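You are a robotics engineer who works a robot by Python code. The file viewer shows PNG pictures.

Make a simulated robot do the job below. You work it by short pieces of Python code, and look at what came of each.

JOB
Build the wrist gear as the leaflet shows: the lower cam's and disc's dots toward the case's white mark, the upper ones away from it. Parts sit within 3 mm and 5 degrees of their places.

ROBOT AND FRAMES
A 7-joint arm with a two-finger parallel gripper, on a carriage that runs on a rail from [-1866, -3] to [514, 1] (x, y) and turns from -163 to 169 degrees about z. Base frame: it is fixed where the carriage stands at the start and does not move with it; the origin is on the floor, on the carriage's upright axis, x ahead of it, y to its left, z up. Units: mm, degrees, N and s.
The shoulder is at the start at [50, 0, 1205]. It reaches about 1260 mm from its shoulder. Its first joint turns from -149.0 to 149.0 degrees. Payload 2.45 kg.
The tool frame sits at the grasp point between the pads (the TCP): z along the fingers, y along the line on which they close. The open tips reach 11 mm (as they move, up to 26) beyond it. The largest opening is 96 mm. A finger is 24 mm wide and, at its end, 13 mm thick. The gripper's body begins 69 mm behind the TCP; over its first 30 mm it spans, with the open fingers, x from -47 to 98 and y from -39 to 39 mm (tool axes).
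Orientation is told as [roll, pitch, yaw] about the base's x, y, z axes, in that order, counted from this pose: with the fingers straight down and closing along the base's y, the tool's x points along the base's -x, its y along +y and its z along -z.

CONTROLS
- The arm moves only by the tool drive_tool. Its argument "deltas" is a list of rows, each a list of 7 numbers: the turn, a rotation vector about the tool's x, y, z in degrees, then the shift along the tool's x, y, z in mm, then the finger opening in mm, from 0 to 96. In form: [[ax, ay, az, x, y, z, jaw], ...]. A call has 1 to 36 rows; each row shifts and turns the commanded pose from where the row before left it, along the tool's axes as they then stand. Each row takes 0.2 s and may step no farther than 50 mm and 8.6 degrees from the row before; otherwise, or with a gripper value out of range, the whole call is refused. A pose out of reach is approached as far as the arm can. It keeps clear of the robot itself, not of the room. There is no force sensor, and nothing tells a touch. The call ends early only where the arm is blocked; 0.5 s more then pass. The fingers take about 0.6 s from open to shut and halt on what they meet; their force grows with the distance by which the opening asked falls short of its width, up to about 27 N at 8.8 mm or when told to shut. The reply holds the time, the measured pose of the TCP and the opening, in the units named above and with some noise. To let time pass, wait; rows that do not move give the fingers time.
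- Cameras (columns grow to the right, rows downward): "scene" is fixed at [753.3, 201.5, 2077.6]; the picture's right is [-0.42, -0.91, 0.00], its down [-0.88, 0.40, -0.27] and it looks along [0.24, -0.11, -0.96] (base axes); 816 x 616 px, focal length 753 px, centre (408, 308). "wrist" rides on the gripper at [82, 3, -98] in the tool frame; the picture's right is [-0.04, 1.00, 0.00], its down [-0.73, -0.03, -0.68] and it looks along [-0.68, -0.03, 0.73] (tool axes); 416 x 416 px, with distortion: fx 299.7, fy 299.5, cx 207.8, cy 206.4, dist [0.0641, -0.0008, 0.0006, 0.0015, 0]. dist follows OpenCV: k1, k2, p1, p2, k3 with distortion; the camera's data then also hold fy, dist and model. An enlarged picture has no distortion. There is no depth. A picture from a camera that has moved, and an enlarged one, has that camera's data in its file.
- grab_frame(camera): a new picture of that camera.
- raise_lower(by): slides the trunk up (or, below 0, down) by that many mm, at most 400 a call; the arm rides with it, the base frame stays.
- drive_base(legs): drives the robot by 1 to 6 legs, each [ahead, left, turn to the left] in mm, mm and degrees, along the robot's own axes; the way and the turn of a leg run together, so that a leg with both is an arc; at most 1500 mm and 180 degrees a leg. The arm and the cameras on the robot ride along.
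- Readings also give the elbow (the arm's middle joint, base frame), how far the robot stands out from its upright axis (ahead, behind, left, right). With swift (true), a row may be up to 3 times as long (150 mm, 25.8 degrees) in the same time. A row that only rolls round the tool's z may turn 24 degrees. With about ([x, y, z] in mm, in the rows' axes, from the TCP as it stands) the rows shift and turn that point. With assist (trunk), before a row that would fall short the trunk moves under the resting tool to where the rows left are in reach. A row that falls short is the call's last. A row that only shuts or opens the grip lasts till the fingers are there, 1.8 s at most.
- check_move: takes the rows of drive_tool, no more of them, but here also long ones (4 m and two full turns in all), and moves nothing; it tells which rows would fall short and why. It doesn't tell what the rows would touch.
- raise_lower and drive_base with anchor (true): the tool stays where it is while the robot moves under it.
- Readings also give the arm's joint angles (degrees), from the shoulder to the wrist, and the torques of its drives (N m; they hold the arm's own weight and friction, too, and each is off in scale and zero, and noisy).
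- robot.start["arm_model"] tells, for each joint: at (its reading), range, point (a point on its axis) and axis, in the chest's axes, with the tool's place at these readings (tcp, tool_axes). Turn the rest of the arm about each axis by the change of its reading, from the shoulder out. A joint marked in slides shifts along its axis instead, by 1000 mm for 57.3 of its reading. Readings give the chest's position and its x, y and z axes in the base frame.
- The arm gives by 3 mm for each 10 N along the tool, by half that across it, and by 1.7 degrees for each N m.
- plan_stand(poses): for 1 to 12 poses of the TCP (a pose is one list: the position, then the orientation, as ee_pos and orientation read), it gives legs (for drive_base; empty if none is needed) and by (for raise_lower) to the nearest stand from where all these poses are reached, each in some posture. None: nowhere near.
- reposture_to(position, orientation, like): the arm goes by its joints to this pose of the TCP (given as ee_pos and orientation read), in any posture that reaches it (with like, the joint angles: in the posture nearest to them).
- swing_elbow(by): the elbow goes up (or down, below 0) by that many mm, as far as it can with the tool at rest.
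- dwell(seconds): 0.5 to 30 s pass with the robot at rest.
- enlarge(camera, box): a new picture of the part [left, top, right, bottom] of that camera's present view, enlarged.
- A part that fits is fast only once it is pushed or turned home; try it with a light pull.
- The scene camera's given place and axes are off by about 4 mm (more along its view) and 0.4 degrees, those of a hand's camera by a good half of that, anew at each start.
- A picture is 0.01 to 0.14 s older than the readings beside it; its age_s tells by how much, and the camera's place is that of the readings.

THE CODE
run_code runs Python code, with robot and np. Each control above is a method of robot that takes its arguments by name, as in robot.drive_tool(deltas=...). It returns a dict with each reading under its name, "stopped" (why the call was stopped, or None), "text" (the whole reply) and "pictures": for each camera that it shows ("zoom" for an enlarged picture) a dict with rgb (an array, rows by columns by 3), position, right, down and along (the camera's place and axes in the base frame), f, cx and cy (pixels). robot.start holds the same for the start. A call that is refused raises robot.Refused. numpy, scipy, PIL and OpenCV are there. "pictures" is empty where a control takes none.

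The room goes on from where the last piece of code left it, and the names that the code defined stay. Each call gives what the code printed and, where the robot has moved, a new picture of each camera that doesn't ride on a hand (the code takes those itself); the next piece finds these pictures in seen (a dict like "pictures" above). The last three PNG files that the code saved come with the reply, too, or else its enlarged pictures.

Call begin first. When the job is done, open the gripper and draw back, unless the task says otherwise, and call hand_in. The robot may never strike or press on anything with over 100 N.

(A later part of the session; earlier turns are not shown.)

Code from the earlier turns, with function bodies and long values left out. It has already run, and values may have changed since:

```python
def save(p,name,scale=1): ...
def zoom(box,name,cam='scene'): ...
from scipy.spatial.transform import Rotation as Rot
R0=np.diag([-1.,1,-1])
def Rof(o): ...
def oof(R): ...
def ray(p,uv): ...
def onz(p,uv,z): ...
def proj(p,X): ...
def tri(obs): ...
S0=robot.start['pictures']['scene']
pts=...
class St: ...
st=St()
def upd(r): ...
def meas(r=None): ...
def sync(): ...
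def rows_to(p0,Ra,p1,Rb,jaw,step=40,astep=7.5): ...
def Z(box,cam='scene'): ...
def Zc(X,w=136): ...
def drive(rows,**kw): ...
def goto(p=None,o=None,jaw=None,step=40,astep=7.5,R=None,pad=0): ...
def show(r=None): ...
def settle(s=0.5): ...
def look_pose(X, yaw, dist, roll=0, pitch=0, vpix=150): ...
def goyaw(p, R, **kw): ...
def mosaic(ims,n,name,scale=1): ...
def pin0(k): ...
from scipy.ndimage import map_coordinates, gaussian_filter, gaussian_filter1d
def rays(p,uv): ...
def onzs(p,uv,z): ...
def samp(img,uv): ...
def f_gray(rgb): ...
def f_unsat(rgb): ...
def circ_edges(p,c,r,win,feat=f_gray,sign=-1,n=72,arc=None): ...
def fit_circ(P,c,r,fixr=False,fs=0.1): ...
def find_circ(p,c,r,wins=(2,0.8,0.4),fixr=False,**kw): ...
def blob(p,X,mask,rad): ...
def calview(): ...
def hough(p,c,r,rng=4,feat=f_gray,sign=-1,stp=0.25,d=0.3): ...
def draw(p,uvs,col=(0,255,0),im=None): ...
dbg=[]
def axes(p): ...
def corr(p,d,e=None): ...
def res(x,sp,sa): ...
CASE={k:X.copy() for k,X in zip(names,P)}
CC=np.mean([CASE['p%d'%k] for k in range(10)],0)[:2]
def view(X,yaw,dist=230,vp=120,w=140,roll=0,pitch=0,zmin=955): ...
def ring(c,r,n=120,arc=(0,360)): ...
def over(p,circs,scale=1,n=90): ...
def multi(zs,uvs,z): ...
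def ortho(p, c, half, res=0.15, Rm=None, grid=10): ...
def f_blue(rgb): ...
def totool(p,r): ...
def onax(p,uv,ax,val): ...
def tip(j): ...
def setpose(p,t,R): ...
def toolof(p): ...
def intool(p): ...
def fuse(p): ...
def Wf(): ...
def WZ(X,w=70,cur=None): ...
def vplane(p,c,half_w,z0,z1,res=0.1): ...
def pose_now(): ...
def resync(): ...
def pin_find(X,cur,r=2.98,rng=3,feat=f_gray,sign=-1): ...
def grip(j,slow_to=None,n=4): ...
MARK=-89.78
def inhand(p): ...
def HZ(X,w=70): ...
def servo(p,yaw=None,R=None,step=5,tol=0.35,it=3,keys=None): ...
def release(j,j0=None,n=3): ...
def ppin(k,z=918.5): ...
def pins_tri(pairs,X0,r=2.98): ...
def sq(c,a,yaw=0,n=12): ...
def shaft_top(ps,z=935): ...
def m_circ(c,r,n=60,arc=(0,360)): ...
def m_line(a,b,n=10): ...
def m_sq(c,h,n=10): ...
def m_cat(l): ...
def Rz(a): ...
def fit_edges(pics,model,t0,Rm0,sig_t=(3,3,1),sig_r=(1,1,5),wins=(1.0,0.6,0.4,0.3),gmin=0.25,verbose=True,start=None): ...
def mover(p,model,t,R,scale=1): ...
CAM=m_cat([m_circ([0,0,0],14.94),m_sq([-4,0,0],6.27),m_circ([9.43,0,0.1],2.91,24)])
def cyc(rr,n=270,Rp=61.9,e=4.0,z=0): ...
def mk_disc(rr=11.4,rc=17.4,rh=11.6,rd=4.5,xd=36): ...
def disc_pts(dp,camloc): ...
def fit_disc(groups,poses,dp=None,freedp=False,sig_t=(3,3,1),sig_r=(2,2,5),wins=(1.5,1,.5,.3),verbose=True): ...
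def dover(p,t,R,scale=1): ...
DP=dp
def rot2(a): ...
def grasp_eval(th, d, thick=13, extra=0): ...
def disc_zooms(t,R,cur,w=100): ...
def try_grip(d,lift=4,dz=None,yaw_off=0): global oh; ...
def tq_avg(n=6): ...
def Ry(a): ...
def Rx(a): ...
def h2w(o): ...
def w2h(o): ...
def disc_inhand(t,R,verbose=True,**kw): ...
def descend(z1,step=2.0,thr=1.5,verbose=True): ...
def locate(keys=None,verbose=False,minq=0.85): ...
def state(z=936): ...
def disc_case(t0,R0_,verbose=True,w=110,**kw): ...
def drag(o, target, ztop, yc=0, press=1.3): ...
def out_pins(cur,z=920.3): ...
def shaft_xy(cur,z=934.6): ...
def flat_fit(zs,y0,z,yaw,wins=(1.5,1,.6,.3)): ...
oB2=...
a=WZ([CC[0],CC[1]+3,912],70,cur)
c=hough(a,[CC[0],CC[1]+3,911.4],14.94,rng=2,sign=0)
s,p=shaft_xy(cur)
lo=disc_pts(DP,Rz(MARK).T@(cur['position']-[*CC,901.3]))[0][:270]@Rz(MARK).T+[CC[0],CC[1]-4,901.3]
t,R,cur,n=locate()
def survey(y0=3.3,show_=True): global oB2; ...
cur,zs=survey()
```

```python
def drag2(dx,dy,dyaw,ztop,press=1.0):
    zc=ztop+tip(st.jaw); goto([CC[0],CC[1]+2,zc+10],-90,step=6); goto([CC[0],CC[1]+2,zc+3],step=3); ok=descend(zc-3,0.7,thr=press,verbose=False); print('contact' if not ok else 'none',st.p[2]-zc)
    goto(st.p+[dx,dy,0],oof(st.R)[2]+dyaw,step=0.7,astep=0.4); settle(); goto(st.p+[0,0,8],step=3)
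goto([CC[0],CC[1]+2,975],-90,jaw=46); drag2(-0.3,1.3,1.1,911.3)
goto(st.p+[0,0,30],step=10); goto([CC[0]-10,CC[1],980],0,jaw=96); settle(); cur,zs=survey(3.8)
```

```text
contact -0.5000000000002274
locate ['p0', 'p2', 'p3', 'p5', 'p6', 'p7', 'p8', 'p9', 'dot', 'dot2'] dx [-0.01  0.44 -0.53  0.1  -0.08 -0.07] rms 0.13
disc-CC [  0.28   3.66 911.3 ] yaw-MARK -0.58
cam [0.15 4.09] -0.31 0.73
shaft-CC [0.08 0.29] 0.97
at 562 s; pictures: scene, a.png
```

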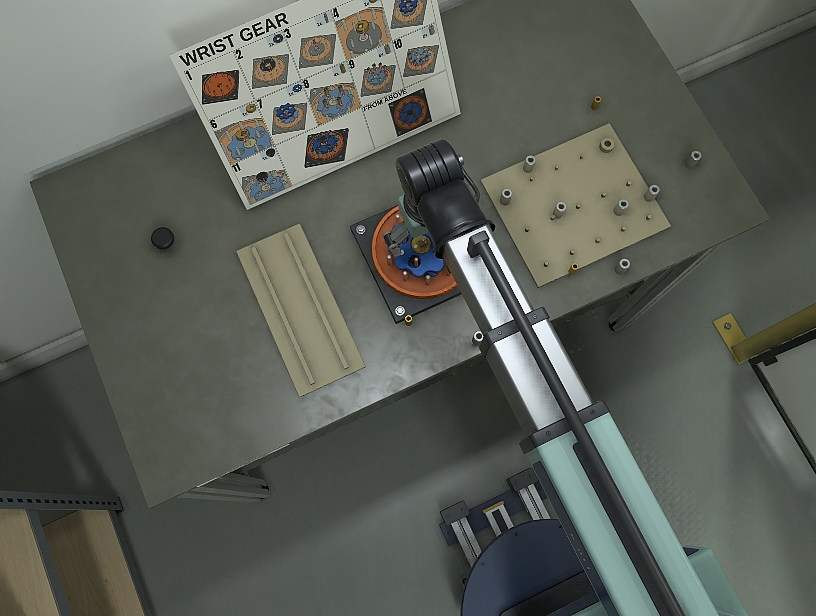

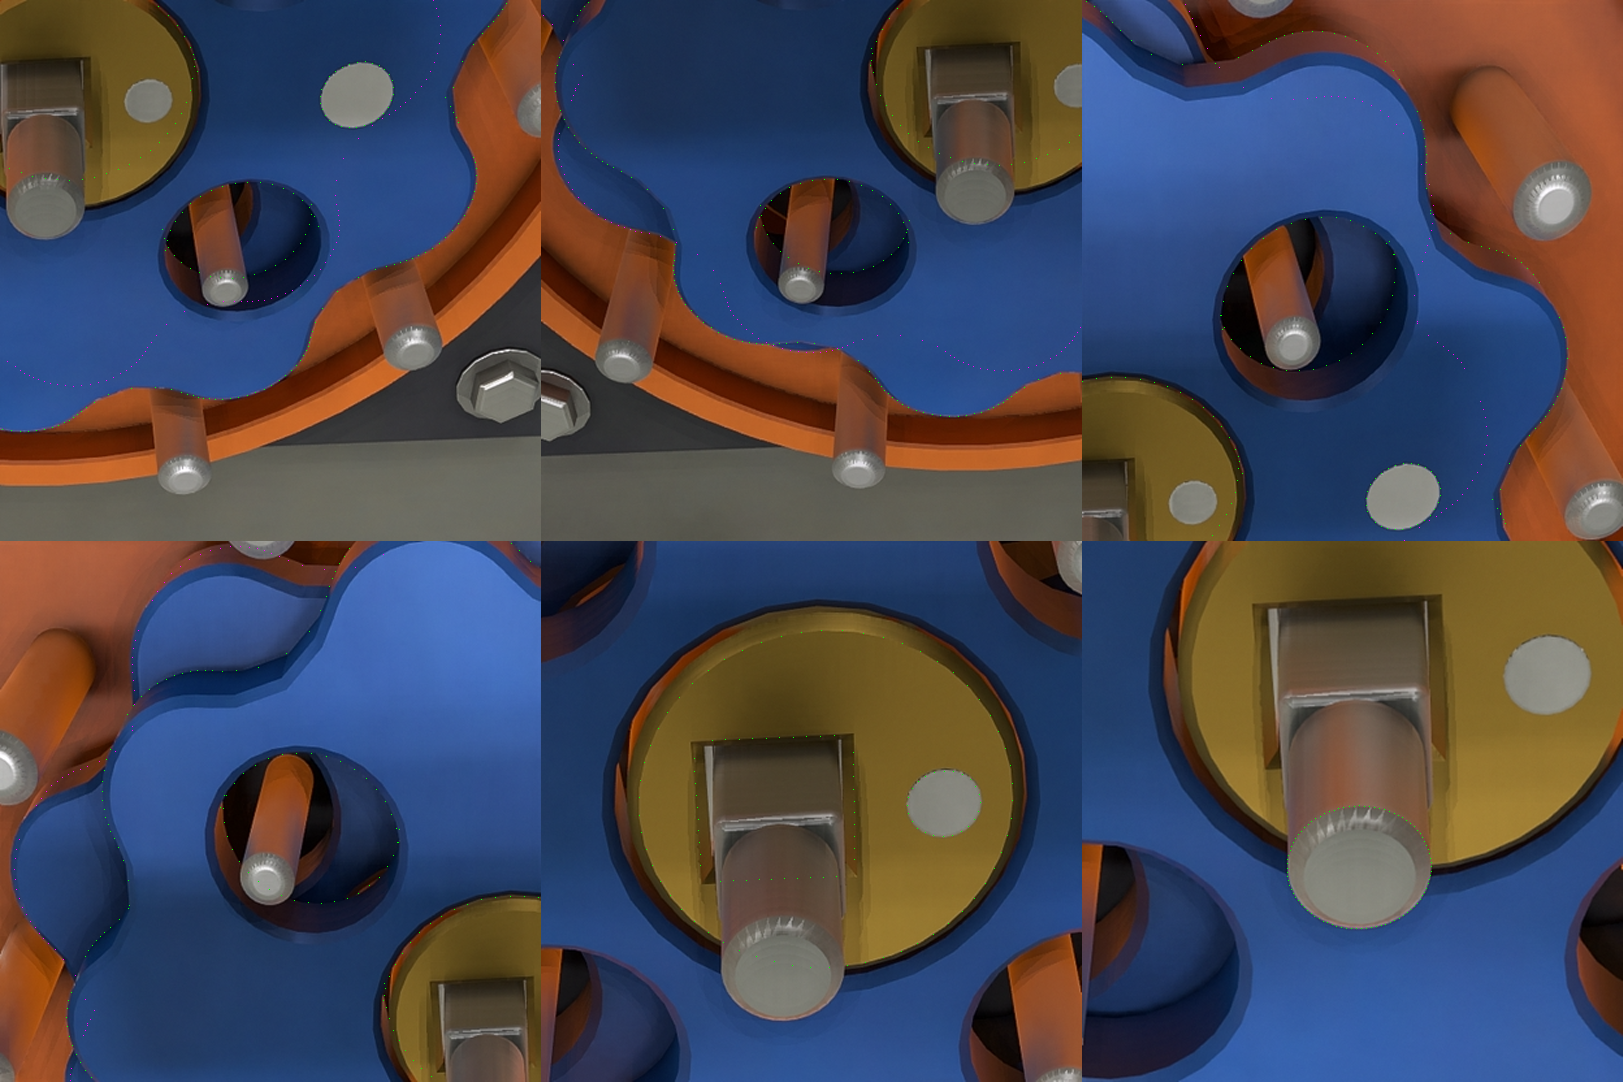

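```python
def sc(k,z): 
    u,v,_=pts[k]; return onz(S0,(u,v),z)+[-5.5,5,0]
goto([1060,-50,990])
B2=[];R3=[]
for yaw,vp in ((0,150),(-100,150),(100,170)):
    B2.append(view(sc('b2',886),yaw,185,vp,70,zmin=930))
for yaw,vp in ((100,170),(-20,150),(-110,150)):
    R3.append(view(sc('r3',892),yaw,185,vp,80,zmin=930))
mosaic([b for a,b in B2+R3],3,'a.png'); print(st.last['joint angles'])
```

```text
[0.0, 85.7, 1.5, 1.5, -0.2, -85.5, 109.8]
at 584 s; pictures: scene, a.png
```

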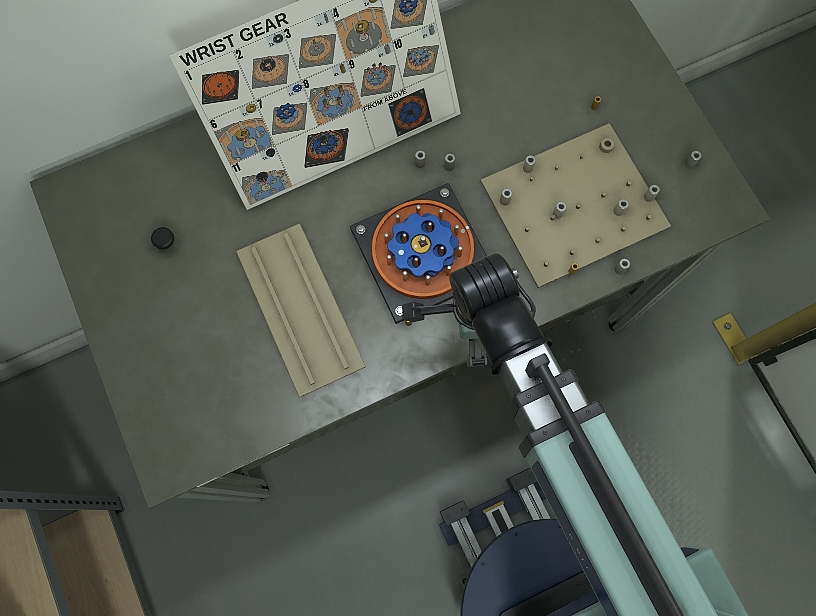

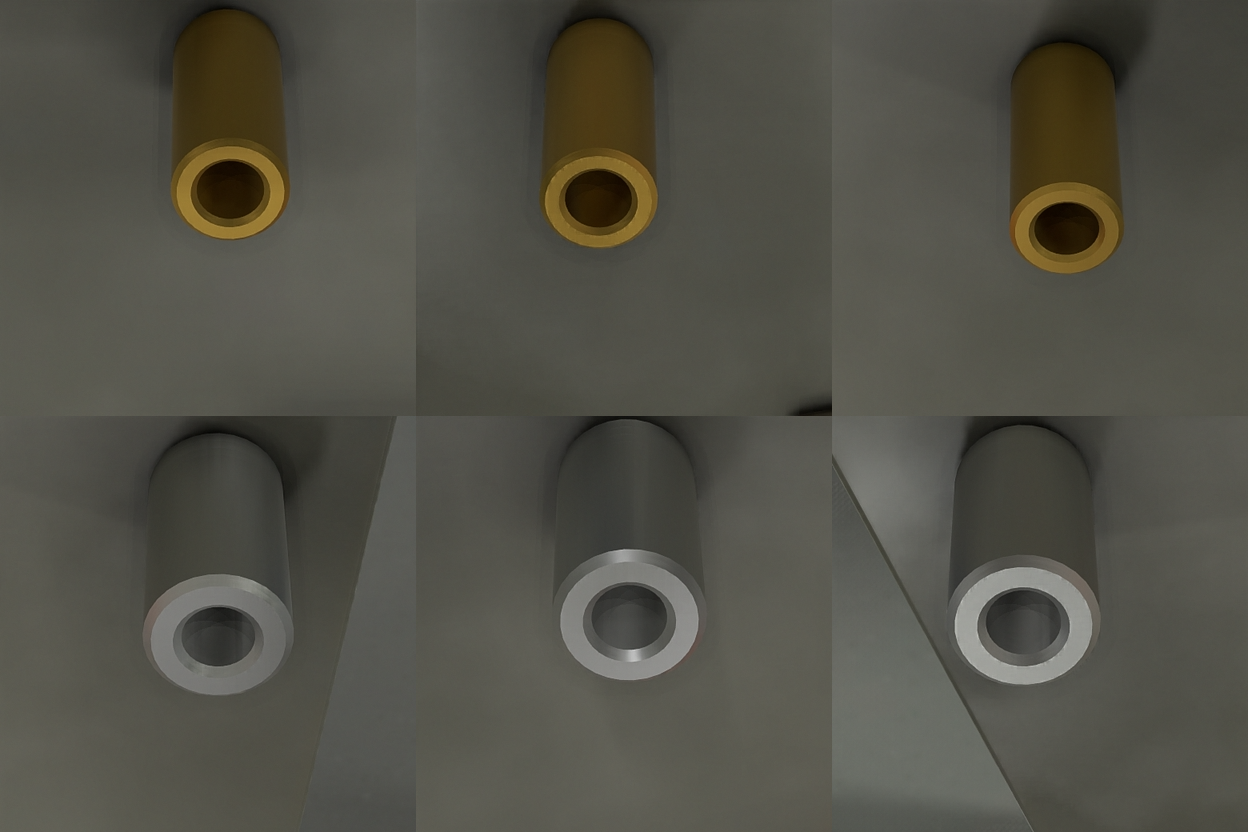

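```python
Xb,e=tri(list(zip([b for a,b in B2],[(230,193),(183,202),(234,232)]))); print(Xb,e)
Xr,e=tri(list(zip([b for a,b in R3],[(218,225),(213,205),(192,210)]))); print(Xr,e)
ims=[]
for L_,X,r1,r2 in ((B2,Xb,5.4,4.0),(R3,Xr,8,5.4)):
    for a,p in L_:
        c=hough(p,X,r1,rng=1.5,sign=-1); o=find_circ(p,c,r1,wins=(.4,.3),sign=-1); o2=find_circ(p,o[0],r2,wins=(.4,.3),sign=1); print(o[:3],o2[:3])
        ch=0.6 if r1<6 else 1; c=o[0]; Lh=30 if r1<6 else 36
        ims.append(over(p,[(c,o[1]),(c,o2[1]),(c-[0,0,ch],o[1]+ch),(c-[0,0,ch],o2[1]-ch),(c-[0,0,Lh-ch],o[1]+ch)],n=50))
mosaic(ims,3,'a.png',1.2)
```

```text
[981.34 -93.45 887.28] [0.277485072411974, 0.35809075984732297, 0.48877575803562767]
[956.07 -14.77 893.78] [0.08675888134123268, 0.2260574962854545, 0.23907584869412807]
(array([981.49, -93.2 , 887.28]), np.float64(5.374323024288366), 1.0) (array([981.51, -93.2 , 887.28]), np.float64(3.9701288097752716), 1.0)
(array([981.57, -93.52, 887.28]), np.float64(5.373711871036343), 1.0) (array([981.58, -93.53, 887.28]), np.float64(3.9628046656198217), 1.0)
(array([980.86, -93.65, 887.28]), np.float64(5.35310204545535), 1.0) (array([980.85, -93.63, 887.28]), np.float64(3.9409711641312644), 1.0)
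(array([956.07, -14.76, 893.78]), np.float64(7.97513680092441), 0.9166666666666666) (array([956.07, -14.75, 893.78]), np.float64(5.364932369858636), 0.9861111111111112)
(array([956.46, -14.98, 893.78]), np.float64(7.987010623915948), 0.9444444444444444) (array([956.46, -14.98, 893.78]), np.float64(5.378109703925063), 0.9444444444444444)
(array([955.78, -14.65, 893.78]), np.float64(7.946853172843403), 1.0) (array([955.79, -14.65, 893.78]), np.float64(5.344578013496047), 1.0)
at 584 s; pictures: a.png
```

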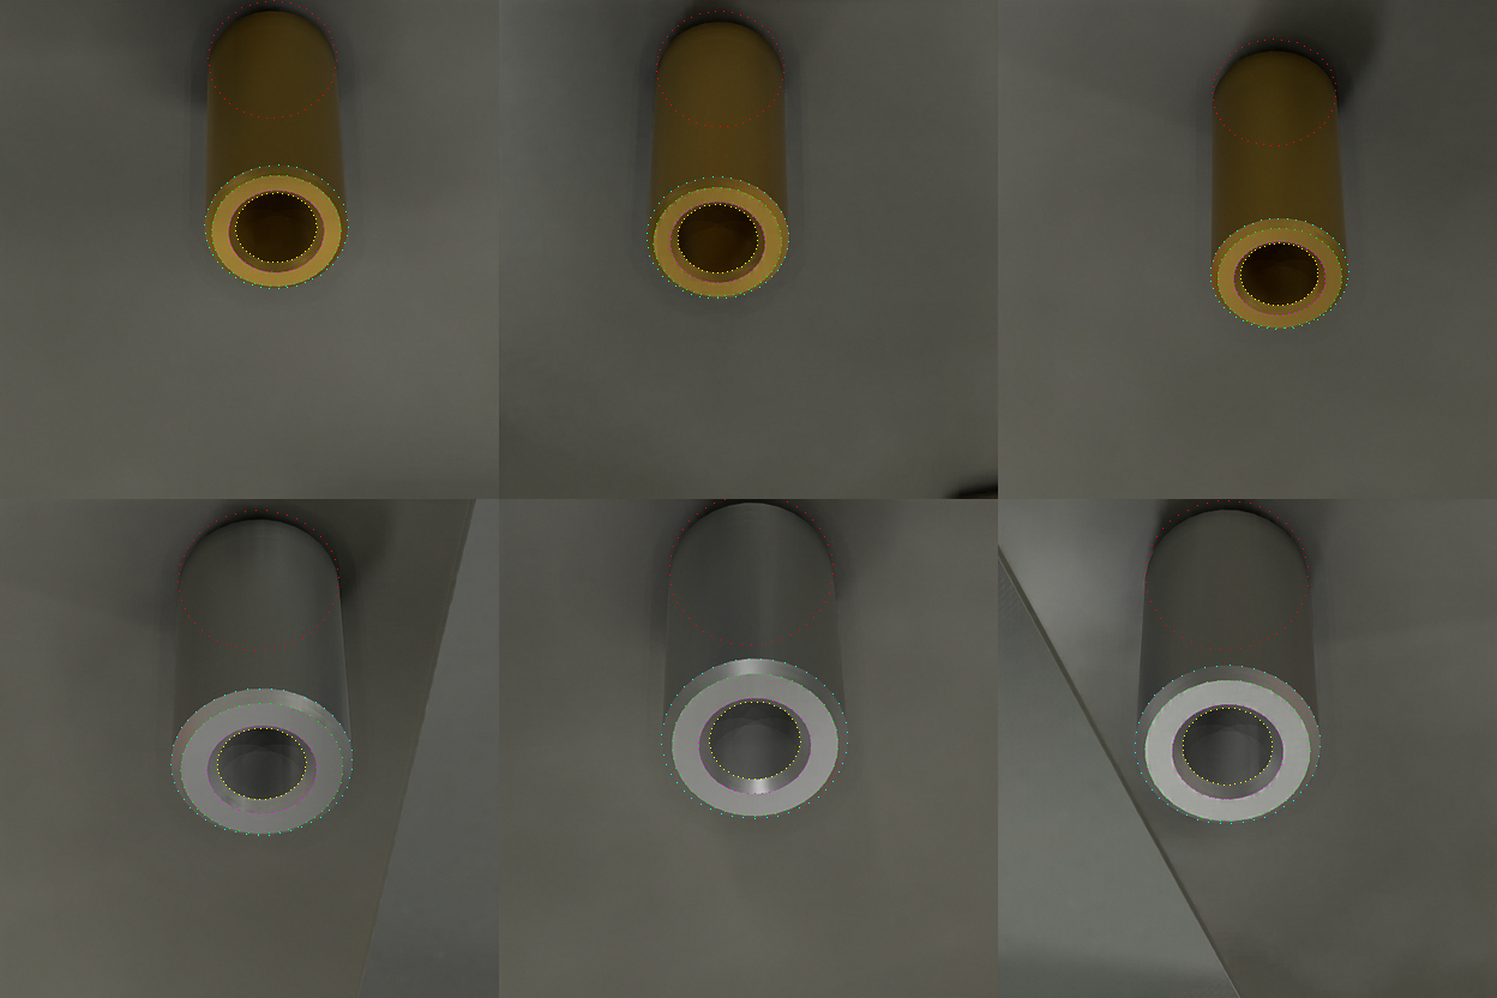

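```python
TUBE={'b':dict(ro=6,rt=5.37,ri=3.96,L=28,ch=0.6,open=28,seat=891.4,ptop=921.7),'r':dict(ro=9,rt=7.97,ri=5.36,L=34,ch=1.0,open=34,seat=883.5,ptop=919.9)}
def tube_top(p,X,T,rng=3,zs=(0,),verbose=True):
    best=None
    for dz in zs:
        X1=onz(p,proj(p,X)[0],X[2]+dz)
        c=hough(p,X1,T['rt'],rng=rng,sign=0,stp=0.3); o=find_circ(p,c,T['rt'],wins=(.4,.3),sign=0)
        if o is None: continue
        o2=find_circ(p,o[0],T['ri']*o[1]/T['rt'],wins=(.3,.25),sign=0)
        if o2 is None: continue
        q=o[2]+o2[2]-2*np.linalg.norm(o[0]-o2[0])
        if best is None or q>best[0]: best=(q,o,o2)
    q,o,o2=best; s=(o[1]*T['rt']+o2[1]*T['ri'])/(T['rt']**2+T['ri']**2)
    Xs=p['position']+(o[0]-p['position'])/s
    if verbose: print('  top',o[0],'by size',Xs,'q %.2f'%q)
    return o[0],Xs,q
def tube_hand(T,z):
    p=HZ([0,0,z-6],80); a,b,q=tube_top(p,np.array([0,-0.15,z]),T,rng=2.5); c=(a+b)/2
    return c,q,p
def tube_im(p,c,T): return over(p,[(c,T['rt']),(c,T['ri']),(c-[0,0,T['L']-T['ch']],T['ro'])],n=50)
def pick(key,yaw=0,depth=6.5,zt=None):
    T=TUBE[key[0]]; X=sc(key,zt or 859.6+T['L'])
    goto([st.p[0],st.p[1],max(st.p[2],995)],step=20); goyaw(np.array([X[0],X[1],995]),Rof([0,0,yaw]),jaw=T['open']+16); goto([X[0],X[1],X[2]+52],step=15); cur=resync()
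    p=WZ(X,85,cur); a,b,q=tube_top(p,X,T,rng=7,zs=(0,5)); assert q>1.3,'top not found'
    zt=min((859.6+T['L'],864.6+T['L']),key=lambda z:abs(z-b[2])); assert abs(zt-b[2])<2.2,'height'
    X=onz(p,proj(p,a)[0],zt); tz=tip(2*T['ro'])
    goto([X[0],X[1],zt+tz+6],jaw=T['open'],step=8); settle()
    c,q,p2=tube_hand(T,-tz-6); H=st.R@R0; assert q>1.3,'top lost'
    g=st.p+H@(c-[0,-0.15,-(tz-depth)]); goto([g[0],g[1],g[2]+8],step=4); ok=descend(g[2],4,thr=1.5,verbose=False); assert ok,'contact'
    op=grip(0,2*T['ro']-2,n=4); print('  opening',op); assert abs(op-2*T['ro'])<1.5,'grip'
    goto(st.p+[0,0,12],step=4); goto([st.p[0],st.p[1],1000],step=20); settle()
    c,q,p3=tube_hand(T,-(tz-depth)); print('  in hand',c,st.last['opening'])
    return c,[tube_im(p,X,T),tube_im(p3,c,T)]
ch,ims=pick('b2')
mosaic(ims+[Wf()],3,'a.png',1.2)
```

```text
top [980.26 -94.08 887.6 ] by size [980.63 -94.08 886.92] q 1.93
  top [ -1.11   0.57 -31.86] by size [ -1.06   0.57 -31.94] q 1.75
  opening 11.7
  top [ -0.57   0.01 -19.36] by size [  0.02  -0.   -20.19] q 1.80
  in hand [ -0.27   0.   -19.77] 11.7
at 601 s; pictures: scene, a.png
```

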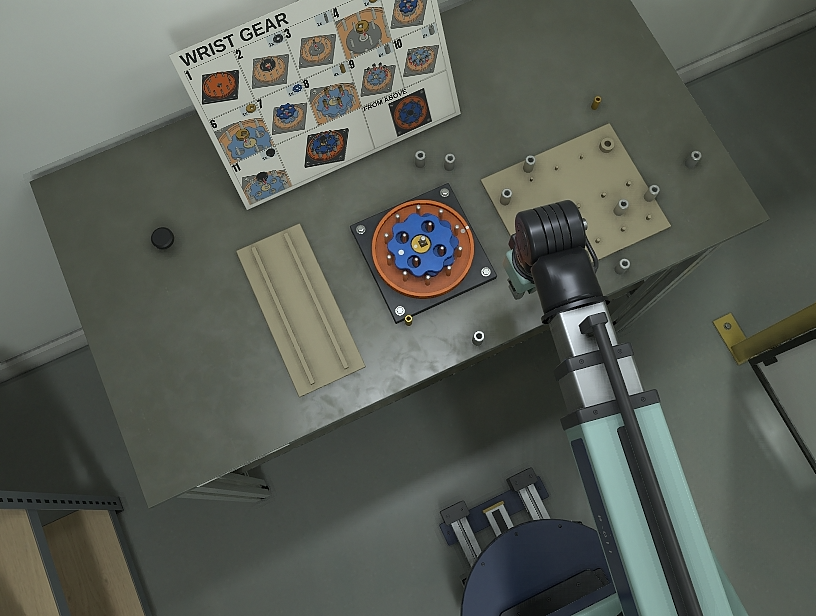

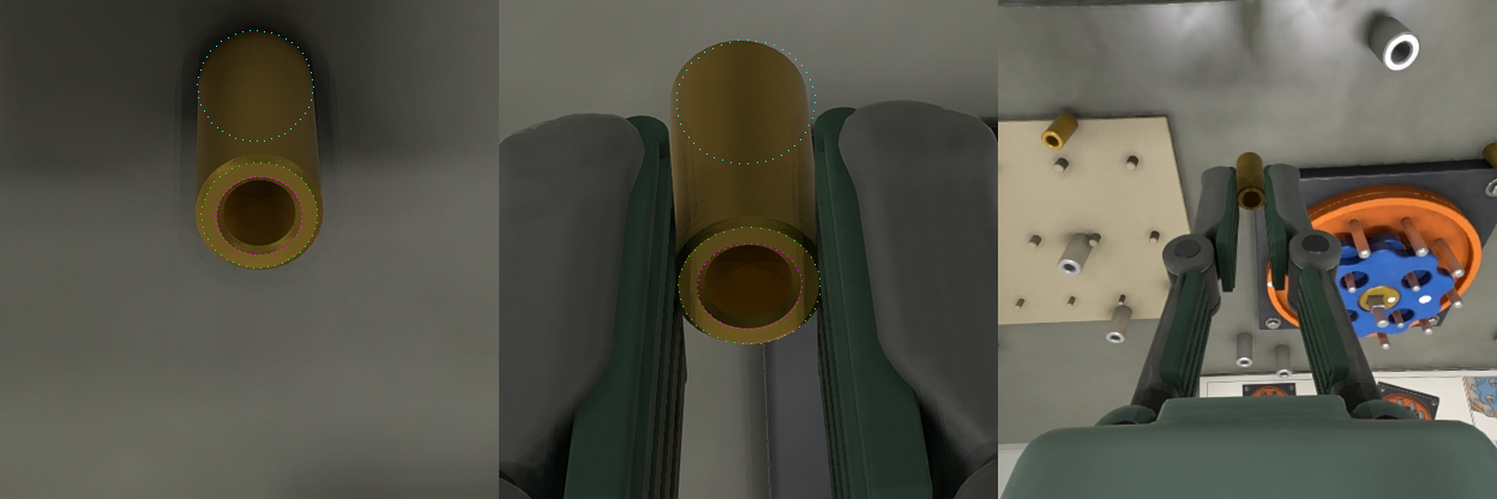

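```python
def tube_bottom(p,c,T):
    b=c-[0,0,T['L']-T['ch']]
    img=gaussian_filter(p['rgb'].astype(float),(0.8,0.8,0)); a=np.radians(np.linspace(105,255,40)); g=np.arange(-2.5,2.51,0.1); gx,gy=np.meshgrid(g,g)
    def rg(r):
        X=np.stack([b[0]+gx.reshape(-1,1)+r*np.cos(a),b[1]+gy.reshape(-1,1)+r*np.sin(a),np.full((gx.size,40),b[2])],-1); return samp(img,proj(p,X.reshape(-1,3)).reshape(gx.size,40,2))
    s=np.sqrt(np.nan_to_num(np.linalg.norm(rg(T['ro']+0.12)-rg(T['ro']-0.18),axis=2))).mean(1); j=s.argmax()
    return b+[gx.ravel()[j],gy.ravel()[j],0]
def hand_state(T,c):
    p=HZ([0,0,c[2]-12],95); a,b,q=tube_top(p,c,T,rng=2,verbose=False); c2=(a+b)/2; bt=tube_bottom(p,c2,T); print('  hand top',c2,'bottom',bt,'q %.2f'%q)
    return c2,bt,over(p,[(c2,T['rt']),(c2,T['ri']),(bt,T['ro'])],n=50)
def place(kind,P,yaw,c,bt,stop_above=0.0,keys=None):
    T=TUBE[kind]; Hh=Rz(yaw); zb=c[2]-T['L']; ims=[]
    g=P[:2]-(Hh@bt)[:2]; goyaw(np.array([*g,1000]),Rof([0,0,yaw]),step=30,astep=7); z1=T['ptop']+4-zb
    goto([*g,z1+10],step=10); cur=servo([*g,z1],yaw,tol=0.5,it=2,keys=keys); ims.append(WZ([P[0],P[1],T['ptop']+5],90,cur)['rgb'])
    ok=descend(T['ptop']-5-zb,1.5,thr=1.5,verbose=False)
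    if not ok: print('  contact at the pin tip, bottom z',st.p[2]+zb); ims.append(HZ([0,0,c[2]-12],95)['rgb']); return False,ims
    g=P[:2]-(Hh@(c+bt)/2)[:2]; goto([*g,st.p[2]-1])
    zend=max(T['seat']+stop_above-0.8-zb,912.4+tip(2*T['ro']+5))
    ok=descend(zend,1.5,thr=1.8,verbose=False); zbot=st.p[2]+zb; print('  stopped' if not ok else '  free','bottom above seat %.1f'%(zbot-T['seat']),st.last['joint torques'])
    ims.append(HZ([0,0,c[2]-6],95)['rgb'])
    if not ok and zbot>T['seat']+1.2: return False,ims
    if not ok: goto(st.p+[0,0,0.8])
    goto(jaw=2*T['ro']+4,pad=3); goto(st.p+[0,0,12],step=4); goto(st.p+[0,0,14],step=10,jaw=T['open']+20); settle()
    t,R,cur,n=locate(keys)
    if n>=3: st.p,st.R=t,R
    X=np.array([P[0],P[1],T['seat']+T['L']]); p=WZ(X,70,cur); a,b,q=tube_top(p,X,T,rng=3,verbose=False); print('  placed: top at assumed height is off the pin by',(a-X)[:2],'z by size %.1f'%(b[2]-X[2]),'q %.2f'%q,'n',n)
    ims.append(over(p,[(X,T['rt'])],n=50)); return True,ims
OPS=np.array([ppin(k,920.3)+[*d,0] for k,d in enumerate([(-0.59,-0.03),(-0.25,-0.06),(-0.2,0.32),(-0.54,0.33)])])+[0.1,0,0]
c,bt,im=hand_state(TUBE['b'],ch)
ok,ims=place('b',OPS[0],-90,c,bt); print(ok)
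mosaic([im]+ims,4,'a.png')
```

```text
hand top [ -0.08  -0.03 -20.05] bottom [ -0.18  -0.63 -47.45] q 1.79
  err [0.99 0.37 0.74] [ 0.09 -0.15  0.1 ] 4
  err [-0.33 -0.2   0.67] [ 0.11 -0.16  0.1 ] 4
  free bottom above seat -0.8 [2.44, 19.79, -5.54, 1.48, 0.44, -0.49, 0.28]
  placed: top at assumed height is off the pin by [-2.29 -1.69] z by size -4.0 q 1.24 n 4
True
at 625 s; pictures: scene, a.png
```

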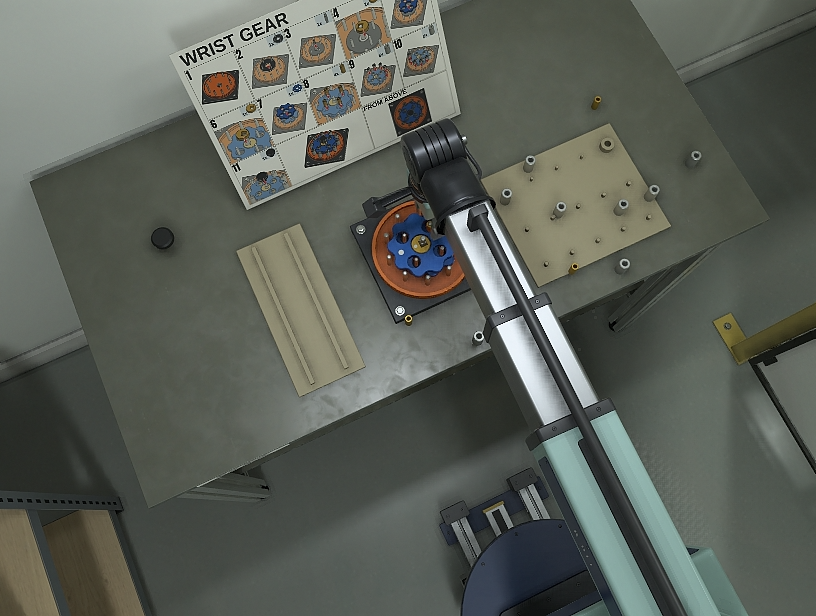

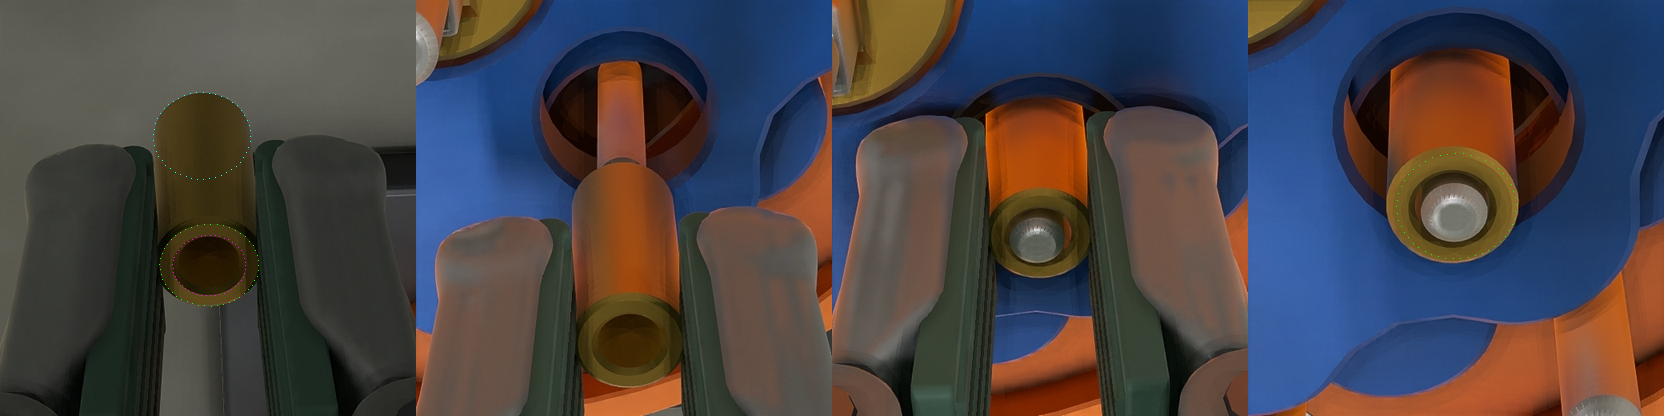

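```python
def do(key,P,yaw,pyaw=0,depth=6.5,**kw):
    T=TUBE[key[0]]; print(key); ch,i0=pick(key,pyaw,depth); c,bt,im=hand_state(T,ch)
    assert np.linalg.norm((bt-c)[:2])<2.0,'tilted in the hand'
    ok,ims=place(key[0],P,yaw,c,bt,**kw); print('  ok',ok)
    ims=[i0[0],im]+ims
    while len(ims)<5: ims.append(ims[0]*0)
    return ok,ims
ok,ims=do('b3',OPS[3],-90)
mosaic(ims,5,'a.png',0.9)
```

```text
b3
  top [ 995.21 -212.75  892.6 ] by size [ 994.23 -212.77  894.36] q 1.90
  top [  0.03   0.29 -31.86] by size [ -0.29   0.3  -31.35] q 1.80
  opening 12.2
  top [ -0.67  -0.13 -19.36] by size [ -0.81  -0.12 -19.15] q 1.95
  in hand [ -0.74  -0.13 -19.26] 12.2
  hand top [ -0.88  -0.15 -19.07] bottom [ -0.78  -0.15 -46.47] q 1.98
  err [0.16 0.03 0.81] [ 0.03 -0.1   0.09] 4
  free bottom above seat -0.1 [2.4, 20.35, -5.48, 1.34, 0.46, -0.54, 0.28]
  placed: top at assumed height is off the pin by [ 0.42 -0.61] z by size -5.5 q 1.62 n 4
  ok True
at 661 s; pictures: scene, a.png
```

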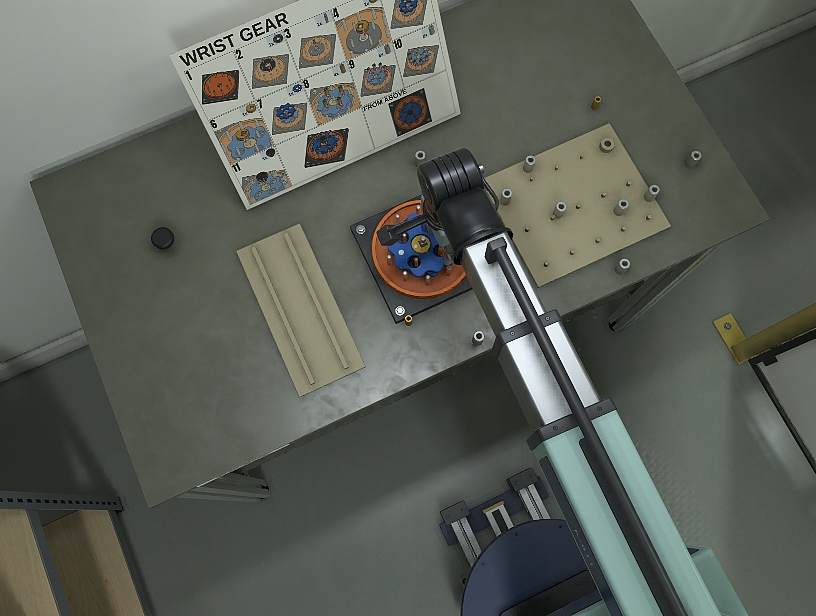

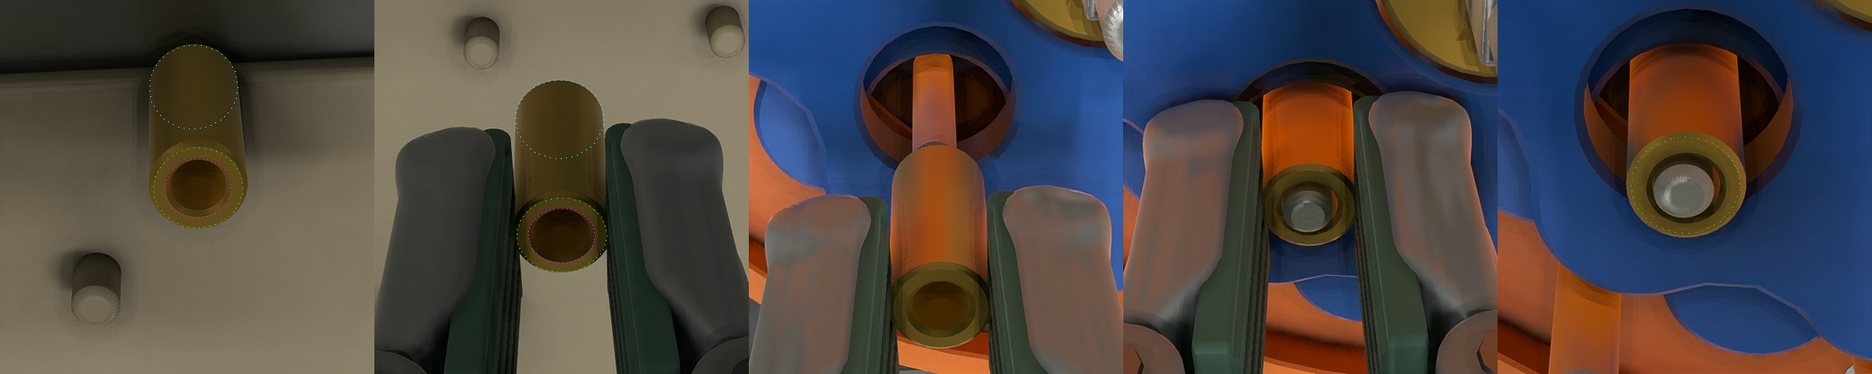

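```python
import inspect
def pick(key,yaw=0,depth=6.5,zt=None):
    T=TUBE[key[0]]; X=sc(key,zt or 862+T['L'])
    goto([st.p[0],st.p[1],max(st.p[2],995)],step=20); goyaw(np.array([X[0],X[1],995]),Rof([0,0,yaw]),jaw=T['open']+16); goto([X[0],X[1],X[2]+52],step=15); cur=resync()
    p=WZ(X,85,cur); a,b,q=tube_top(p,X,T,rng=7,zs=(-2.4,3.6)); dbg[:]=[p]; assert q>1.3,'top not found'
    zt=min((859.6+T['L'],865.6+T['L']),key=lambda z:abs(z-b[2])); assert abs(zt-b[2])<2.4,'height'
    X=onz(p,proj(p,a)[0],zt); tz=tip(2*T['ro'])
    goto([X[0],X[1],zt+tz+6],jaw=T['open'],step=8); settle()
    c,q,p2=tube_hand(T,-tz-6); H=st.R@R0; dbg[:]=[p2]; assert q>1.3,'top lost'
    g=st.p+H@(c-[0,-0.15,-(tz-depth)]); goto([g[0],g[1],g[2]+8],step=4); ok=descend(g[2],4,thr=1.5,verbose=False); assert ok,'contact'
    op=grip(0,2*T['ro']-2,n=4); print('  opening',op); assert abs(op-2*T['ro'])<1.5,'grip'
    goto(st.p+[0,0,12],step=4); goto([st.p[0],st.p[1],1000],step=20); settle()
    c,q,p3=tube_hand(T,-(tz-depth)); print('  in hand',c,st.last['opening'])
    return c,[tube_im(p,X,T),tube_im(p3,c,T)]
ok,ims=do('b1',OPS[1],-90); mosaic(ims,5,'a.png',0.9)
if ok:
    ok,ims=do('b4',OPS[2],-90); mosaic(ims,5,'b.png',0.9)
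```

```text
b1
  top [1032.3    75.72  887.6 ] by size [1031.72   75.74  888.67] q 1.71
  top [ -0.18  -0.51 -31.86] by size [ -0.62  -0.49 -31.17] q 1.87
  opening 12.1
  top [  0.03  -0.25 -19.36] by size [  0.46  -0.26 -19.96] q 1.88
  in hand [  0.24  -0.25 -19.66] 12.1
  hand top [  0.3   -0.26 -19.75] bottom [  0.3    0.24 -47.15] q 1.87
  err [ 0.74  0.53 -0.36] [0.1  0.19 0.35] 6
  err [-0.67  0.07 -0.44] [-0.12 -0.26 -0.16] 7
  free bottom above seat -0.8 [2.41, 20.11, -4.79, 1.7, 0.43, -0.37, 0.3]
  placed: top at assumed height is off the pin by [1.13 0.28] z by size -0.9 q 1.34 n 4
  ok True
b4
  top [1252.63 -401.09  893.6 ] by size [1255.43 -401.26  888.35] q 1.99
  top [ -0.19   0.28 -31.86] by size [ -0.55   0.29 -31.3 ] q 1.98
  opening 12.2
  top [  0.15  -0.03 -19.36] by size [ -0.07  -0.03 -19.05] q 1.84
  in hand [  0.04  -0.03 -19.2 ] 12.2
  hand top [ -0.14  -0.05 -18.93] bottom [ -0.04  -0.55 -46.33] q 1.87
  err [ 0.4   0.86 -1.41] [-0.24  0.2   0.01] 5
  err [-0.19 -0.32 -0.72] [ 0.17 -0.01  0.01] 5
  free bottom above seat 0.0 [2.41, 20.35, -5.61, 1.35, 0.46, -0.54, 0.28]
  placed: top at assumed height is off the pin by [0.6  1.69] z by size 3.1 q 1.31 n 5
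  ok True
at 738 s; pictures: scene, a.png, b.png
```

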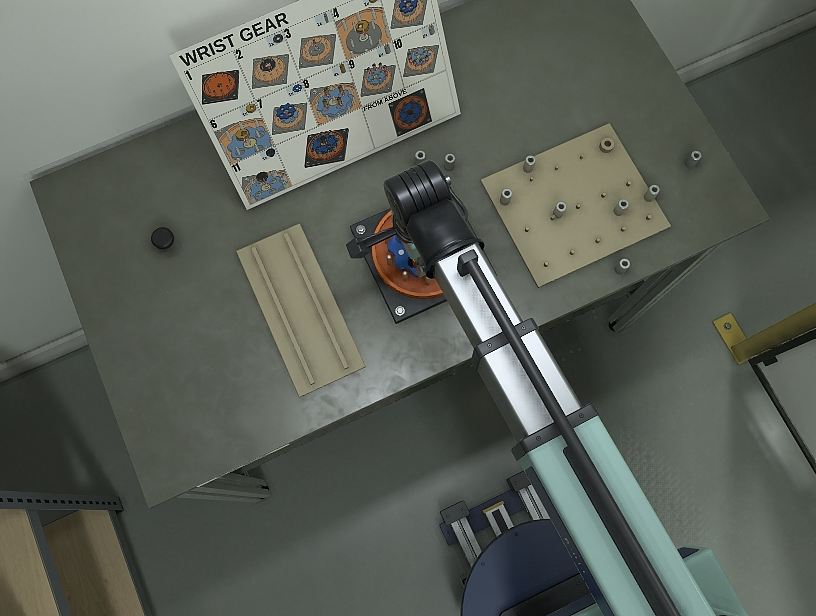

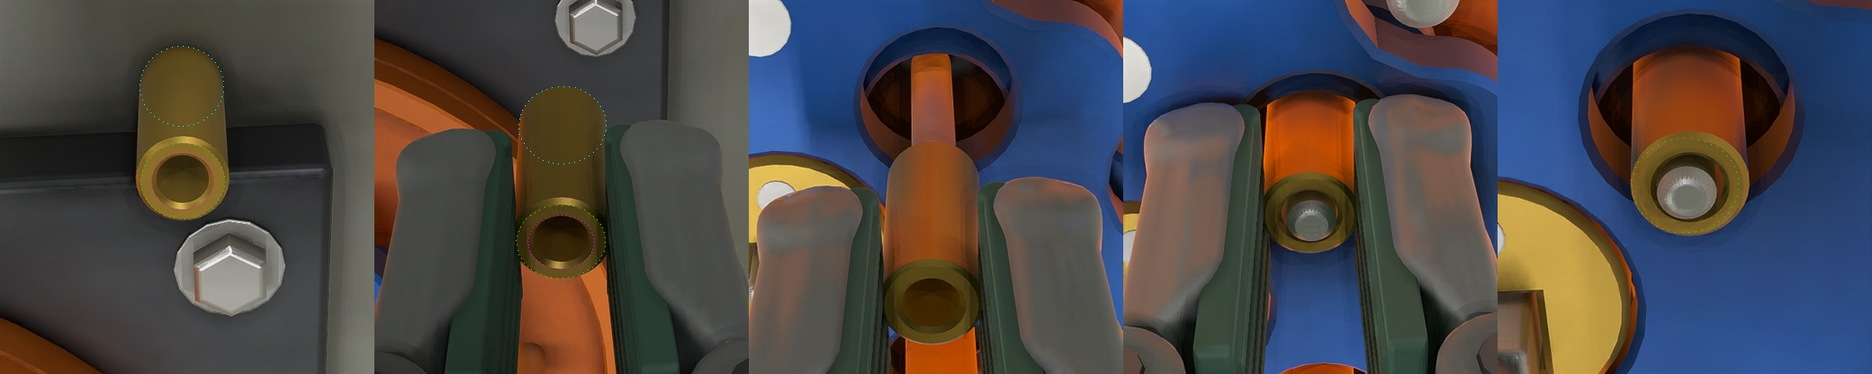

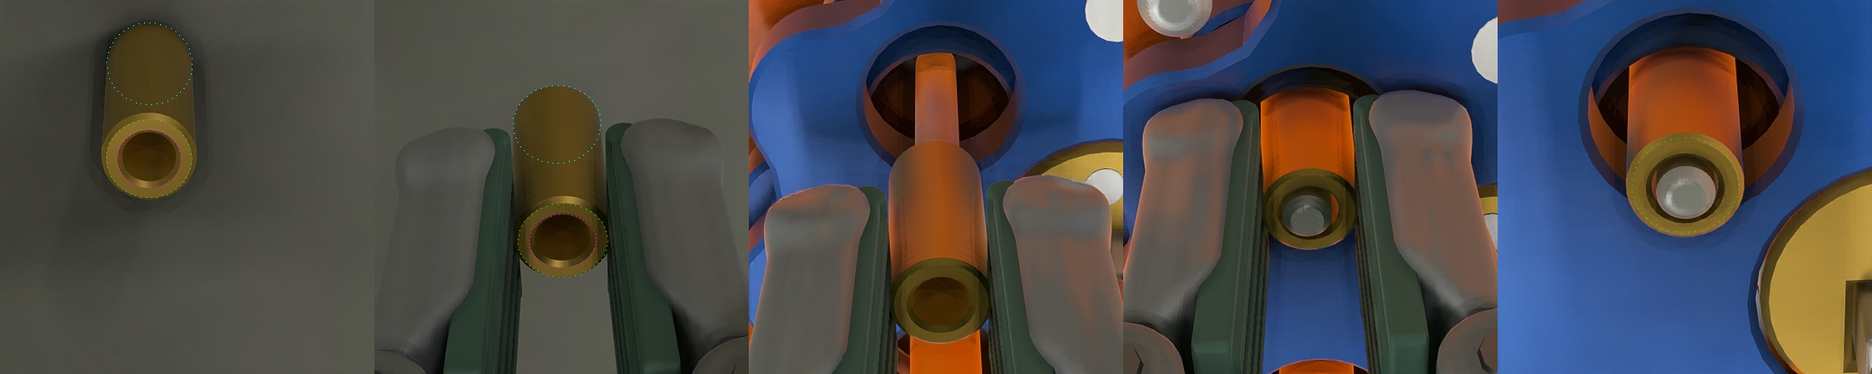

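```python
goto(st.p+[0,0,20]); goto([CC[0]-10,CC[1],985],0,jaw=96); settle(); cur,zs=survey(3.7,False)
BARE=['p%d'%i for i in range(10)]+['dot','dot2']
def place(kind,P,yaw,c,bt,stop_above=0.0,keys=None):
    T=TUBE[kind]; Hh=Rz(yaw); zb=c[2]-T['L']; ims=[]; Rt=Rof([0,0,yaw])
    g=P[:2]-(Hh@bt)[:2]; goyaw(np.array([*g,1005]),Rt,step=30,astep=7); z1=T['ptop']+4-zb
    for z,gain,nmin in ((z1+26,1,1),(z1+2,0.7,2)):
        goto([*g,z],R=Rt,step=8); settle(); t,R,cur,n=locate(keys); print('  err',t-st.p,n)
        if n>=nmin: st.p=st.p+gain*(t-st.p); st.R=Rot.from_matrix([st.R,R]).mean().as_matrix()
    ims.append(WZ([P[0],P[1],T['ptop']+5],100,cur)['rgb']); goto([*g,z1],R=Rt)
    ok=descend(T['ptop']-5-zb,1.5,thr=1.5,verbose=False)
    if not ok: print('  contact at the pin tip, bottom z',st.p[2]+zb); ims.append(HZ([0,0,c[2]-12],110)['rgb']); return False,ims
    g=P[:2]-(Hh@(c+bt)/2)[:2]; goto([*g,st.p[2]-1])
    zend=max(T['seat']+stop_above-0.8-zb,912.4+tip(2*T['ro']+4))
    ok=descend(zend,1.5,thr=2.2,verbose=False); zbot=st.p[2]+zb; print('  stopped' if not ok else '  free','bottom above seat %.1f'%(zbot-T['seat']),st.last['joint torques'])
    ims.append(HZ([0,0,c[2]-6],110)['rgb'])
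    if not ok and zbot>T['seat']+1.5: return False,ims
    if not ok: goto(st.p+[0,0,0.8])
    goto(jaw=2*T['ro']+3.5,pad=3); goto(st.p+[0,0,12],step=4); goto(st.p+[0,0,14],step=10,jaw=T['open']+20); settle()
    X=np.array([P[0],P[1],T['seat']+T['L']]); p=WZ(X,70); ims.append(p['rgb']); return True,ims
def roller(key,k,pyaw=0):
    a=(MARK+36*k+180)%360-180; yaw=a if abs(a)<95 else (a+360)%360-180
    ok,ims=do(key,CASE['p%d'%k],yaw,pyaw,6.0,keys=list(BARE))
    if ok: BARE.remove('p%d'%k)
    return ok,ims
ok,ims=roller('r4',0); mosaic(ims,5,'a.png',0.9)
```

```text
locate ['p0', 'p2', 'p3', 'p4', 'p5', 'p6', 'p7', 'p8', 'p9', 'dot', 'dot2'] dx [-0.27  0.18 -0.49  0.04 -0.03 -0.08] rms 0.11
disc-CC [  0.38   3.51 911.3 ] yaw-MARK -0.67
cam [0.25 4.  ] -0.31 0.74
shaft-CC [0.09 0.27] 0.97
r4
  top [1159.06 -167.6   899.6 ] by size [1158.66 -167.59  900.33] q 1.99
  top [  0.11   0.03 -31.99] by size [ -1.     0.05 -30.27] q 1.99
  opening 18.1
  top [ -0.41  -0.15 -19.99] by size [ -0.4   -0.15 -20.  ] q 1.89
  in hand [ -0.4   -0.15 -20.  ] 18.1
  hand top [ -0.4   -0.16 -20.01] bottom [ -0.3   -0.06 -53.01] q 1.98
  err [ 0.92 -1.01 -0.92] 5
  err [-0.06 -0.51 -0.16] 4
  free bottom above seat 0.9 [2.46, 20.91, -4.81, 1.52, 0.5, -0.49, 0.27]
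  ok True
at 779 s; pictures: scene, a.png
```

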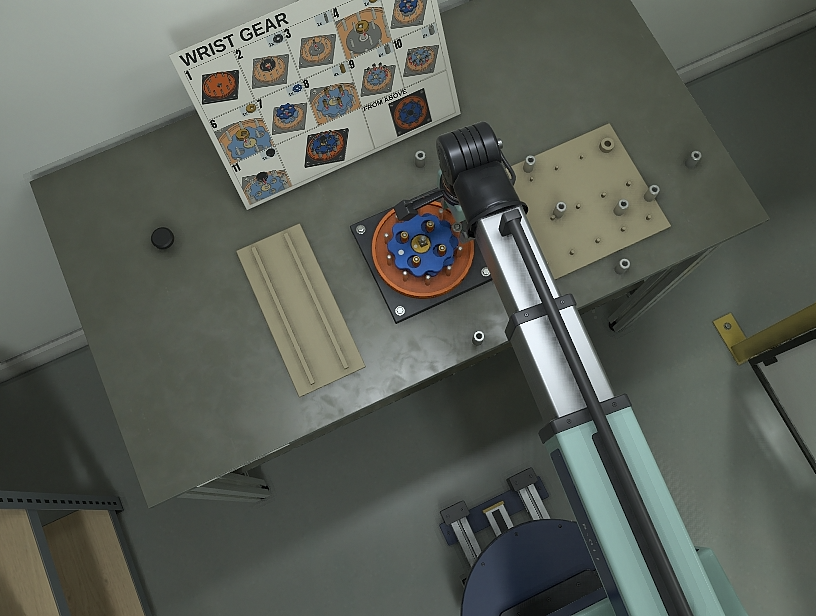

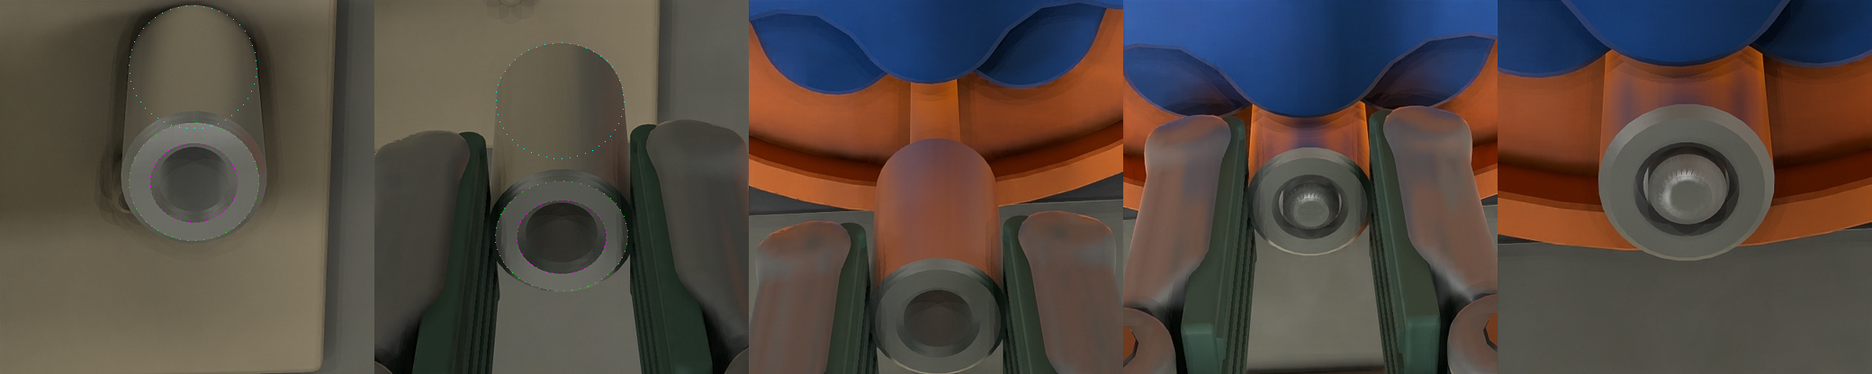

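```python
ok,ims=roller('r5',1); mosaic(ims,5,'a.png',0.9)
if ok:
    ok,ims=roller('r2',2); mosaic(ims,5,'b.png',0.9)
```

```text
r5
  top [1199.85 -233.36  893.6 ] by size [1196.97 -233.22  898.84] q 2.00
  top [  0.24   0.14 -31.99] by size [  0.32   0.14 -32.11] q 2.00
  opening 17.3
  top [ -0.24  -0.19 -19.99] by size [ -0.37  -0.19 -19.81] q 2.00
  in hand [ -0.31  -0.19 -19.9 ] 17.3
  hand top [ -0.34  -0.2  -19.87] bottom [ -0.34   0.1  -52.87] q 1.98
  err [-0.26  0.13  0.72] 4
  err [ 0.26 -0.21 -0.29] 3
  free bottom above seat 1.0 [2.64, 22.29, -5.0, 1.64, 0.45, -0.45, 0.28]
  ok True
r2
  top [1261.33 -110.39  893.6 ] by size [1261.58 -110.4   893.14] q 1.99
  top [  0.     0.34 -31.99] by size [  0.3    0.33 -32.46] q 1.99
  opening 17.4
  top [ -0.11  -0.12 -19.99] by size [ -0.11  -0.12 -20.  ] q 1.87
  in hand [ -0.11  -0.12 -19.99] 17.4
  hand top [ -0.16  -0.13 -19.91] bottom [  0.04  -0.23 -52.91] q 1.90
  err [-0.58  0.64  0.73] 3
  err [ 0.16 -0.89 -0.53] 2
  free bottom above seat 1.0 [2.36, 23.02, -4.87, 1.62, 0.43, -0.48, 0.28]
  ok True
at 852 s; pictures: scene, a.png, b.png
```

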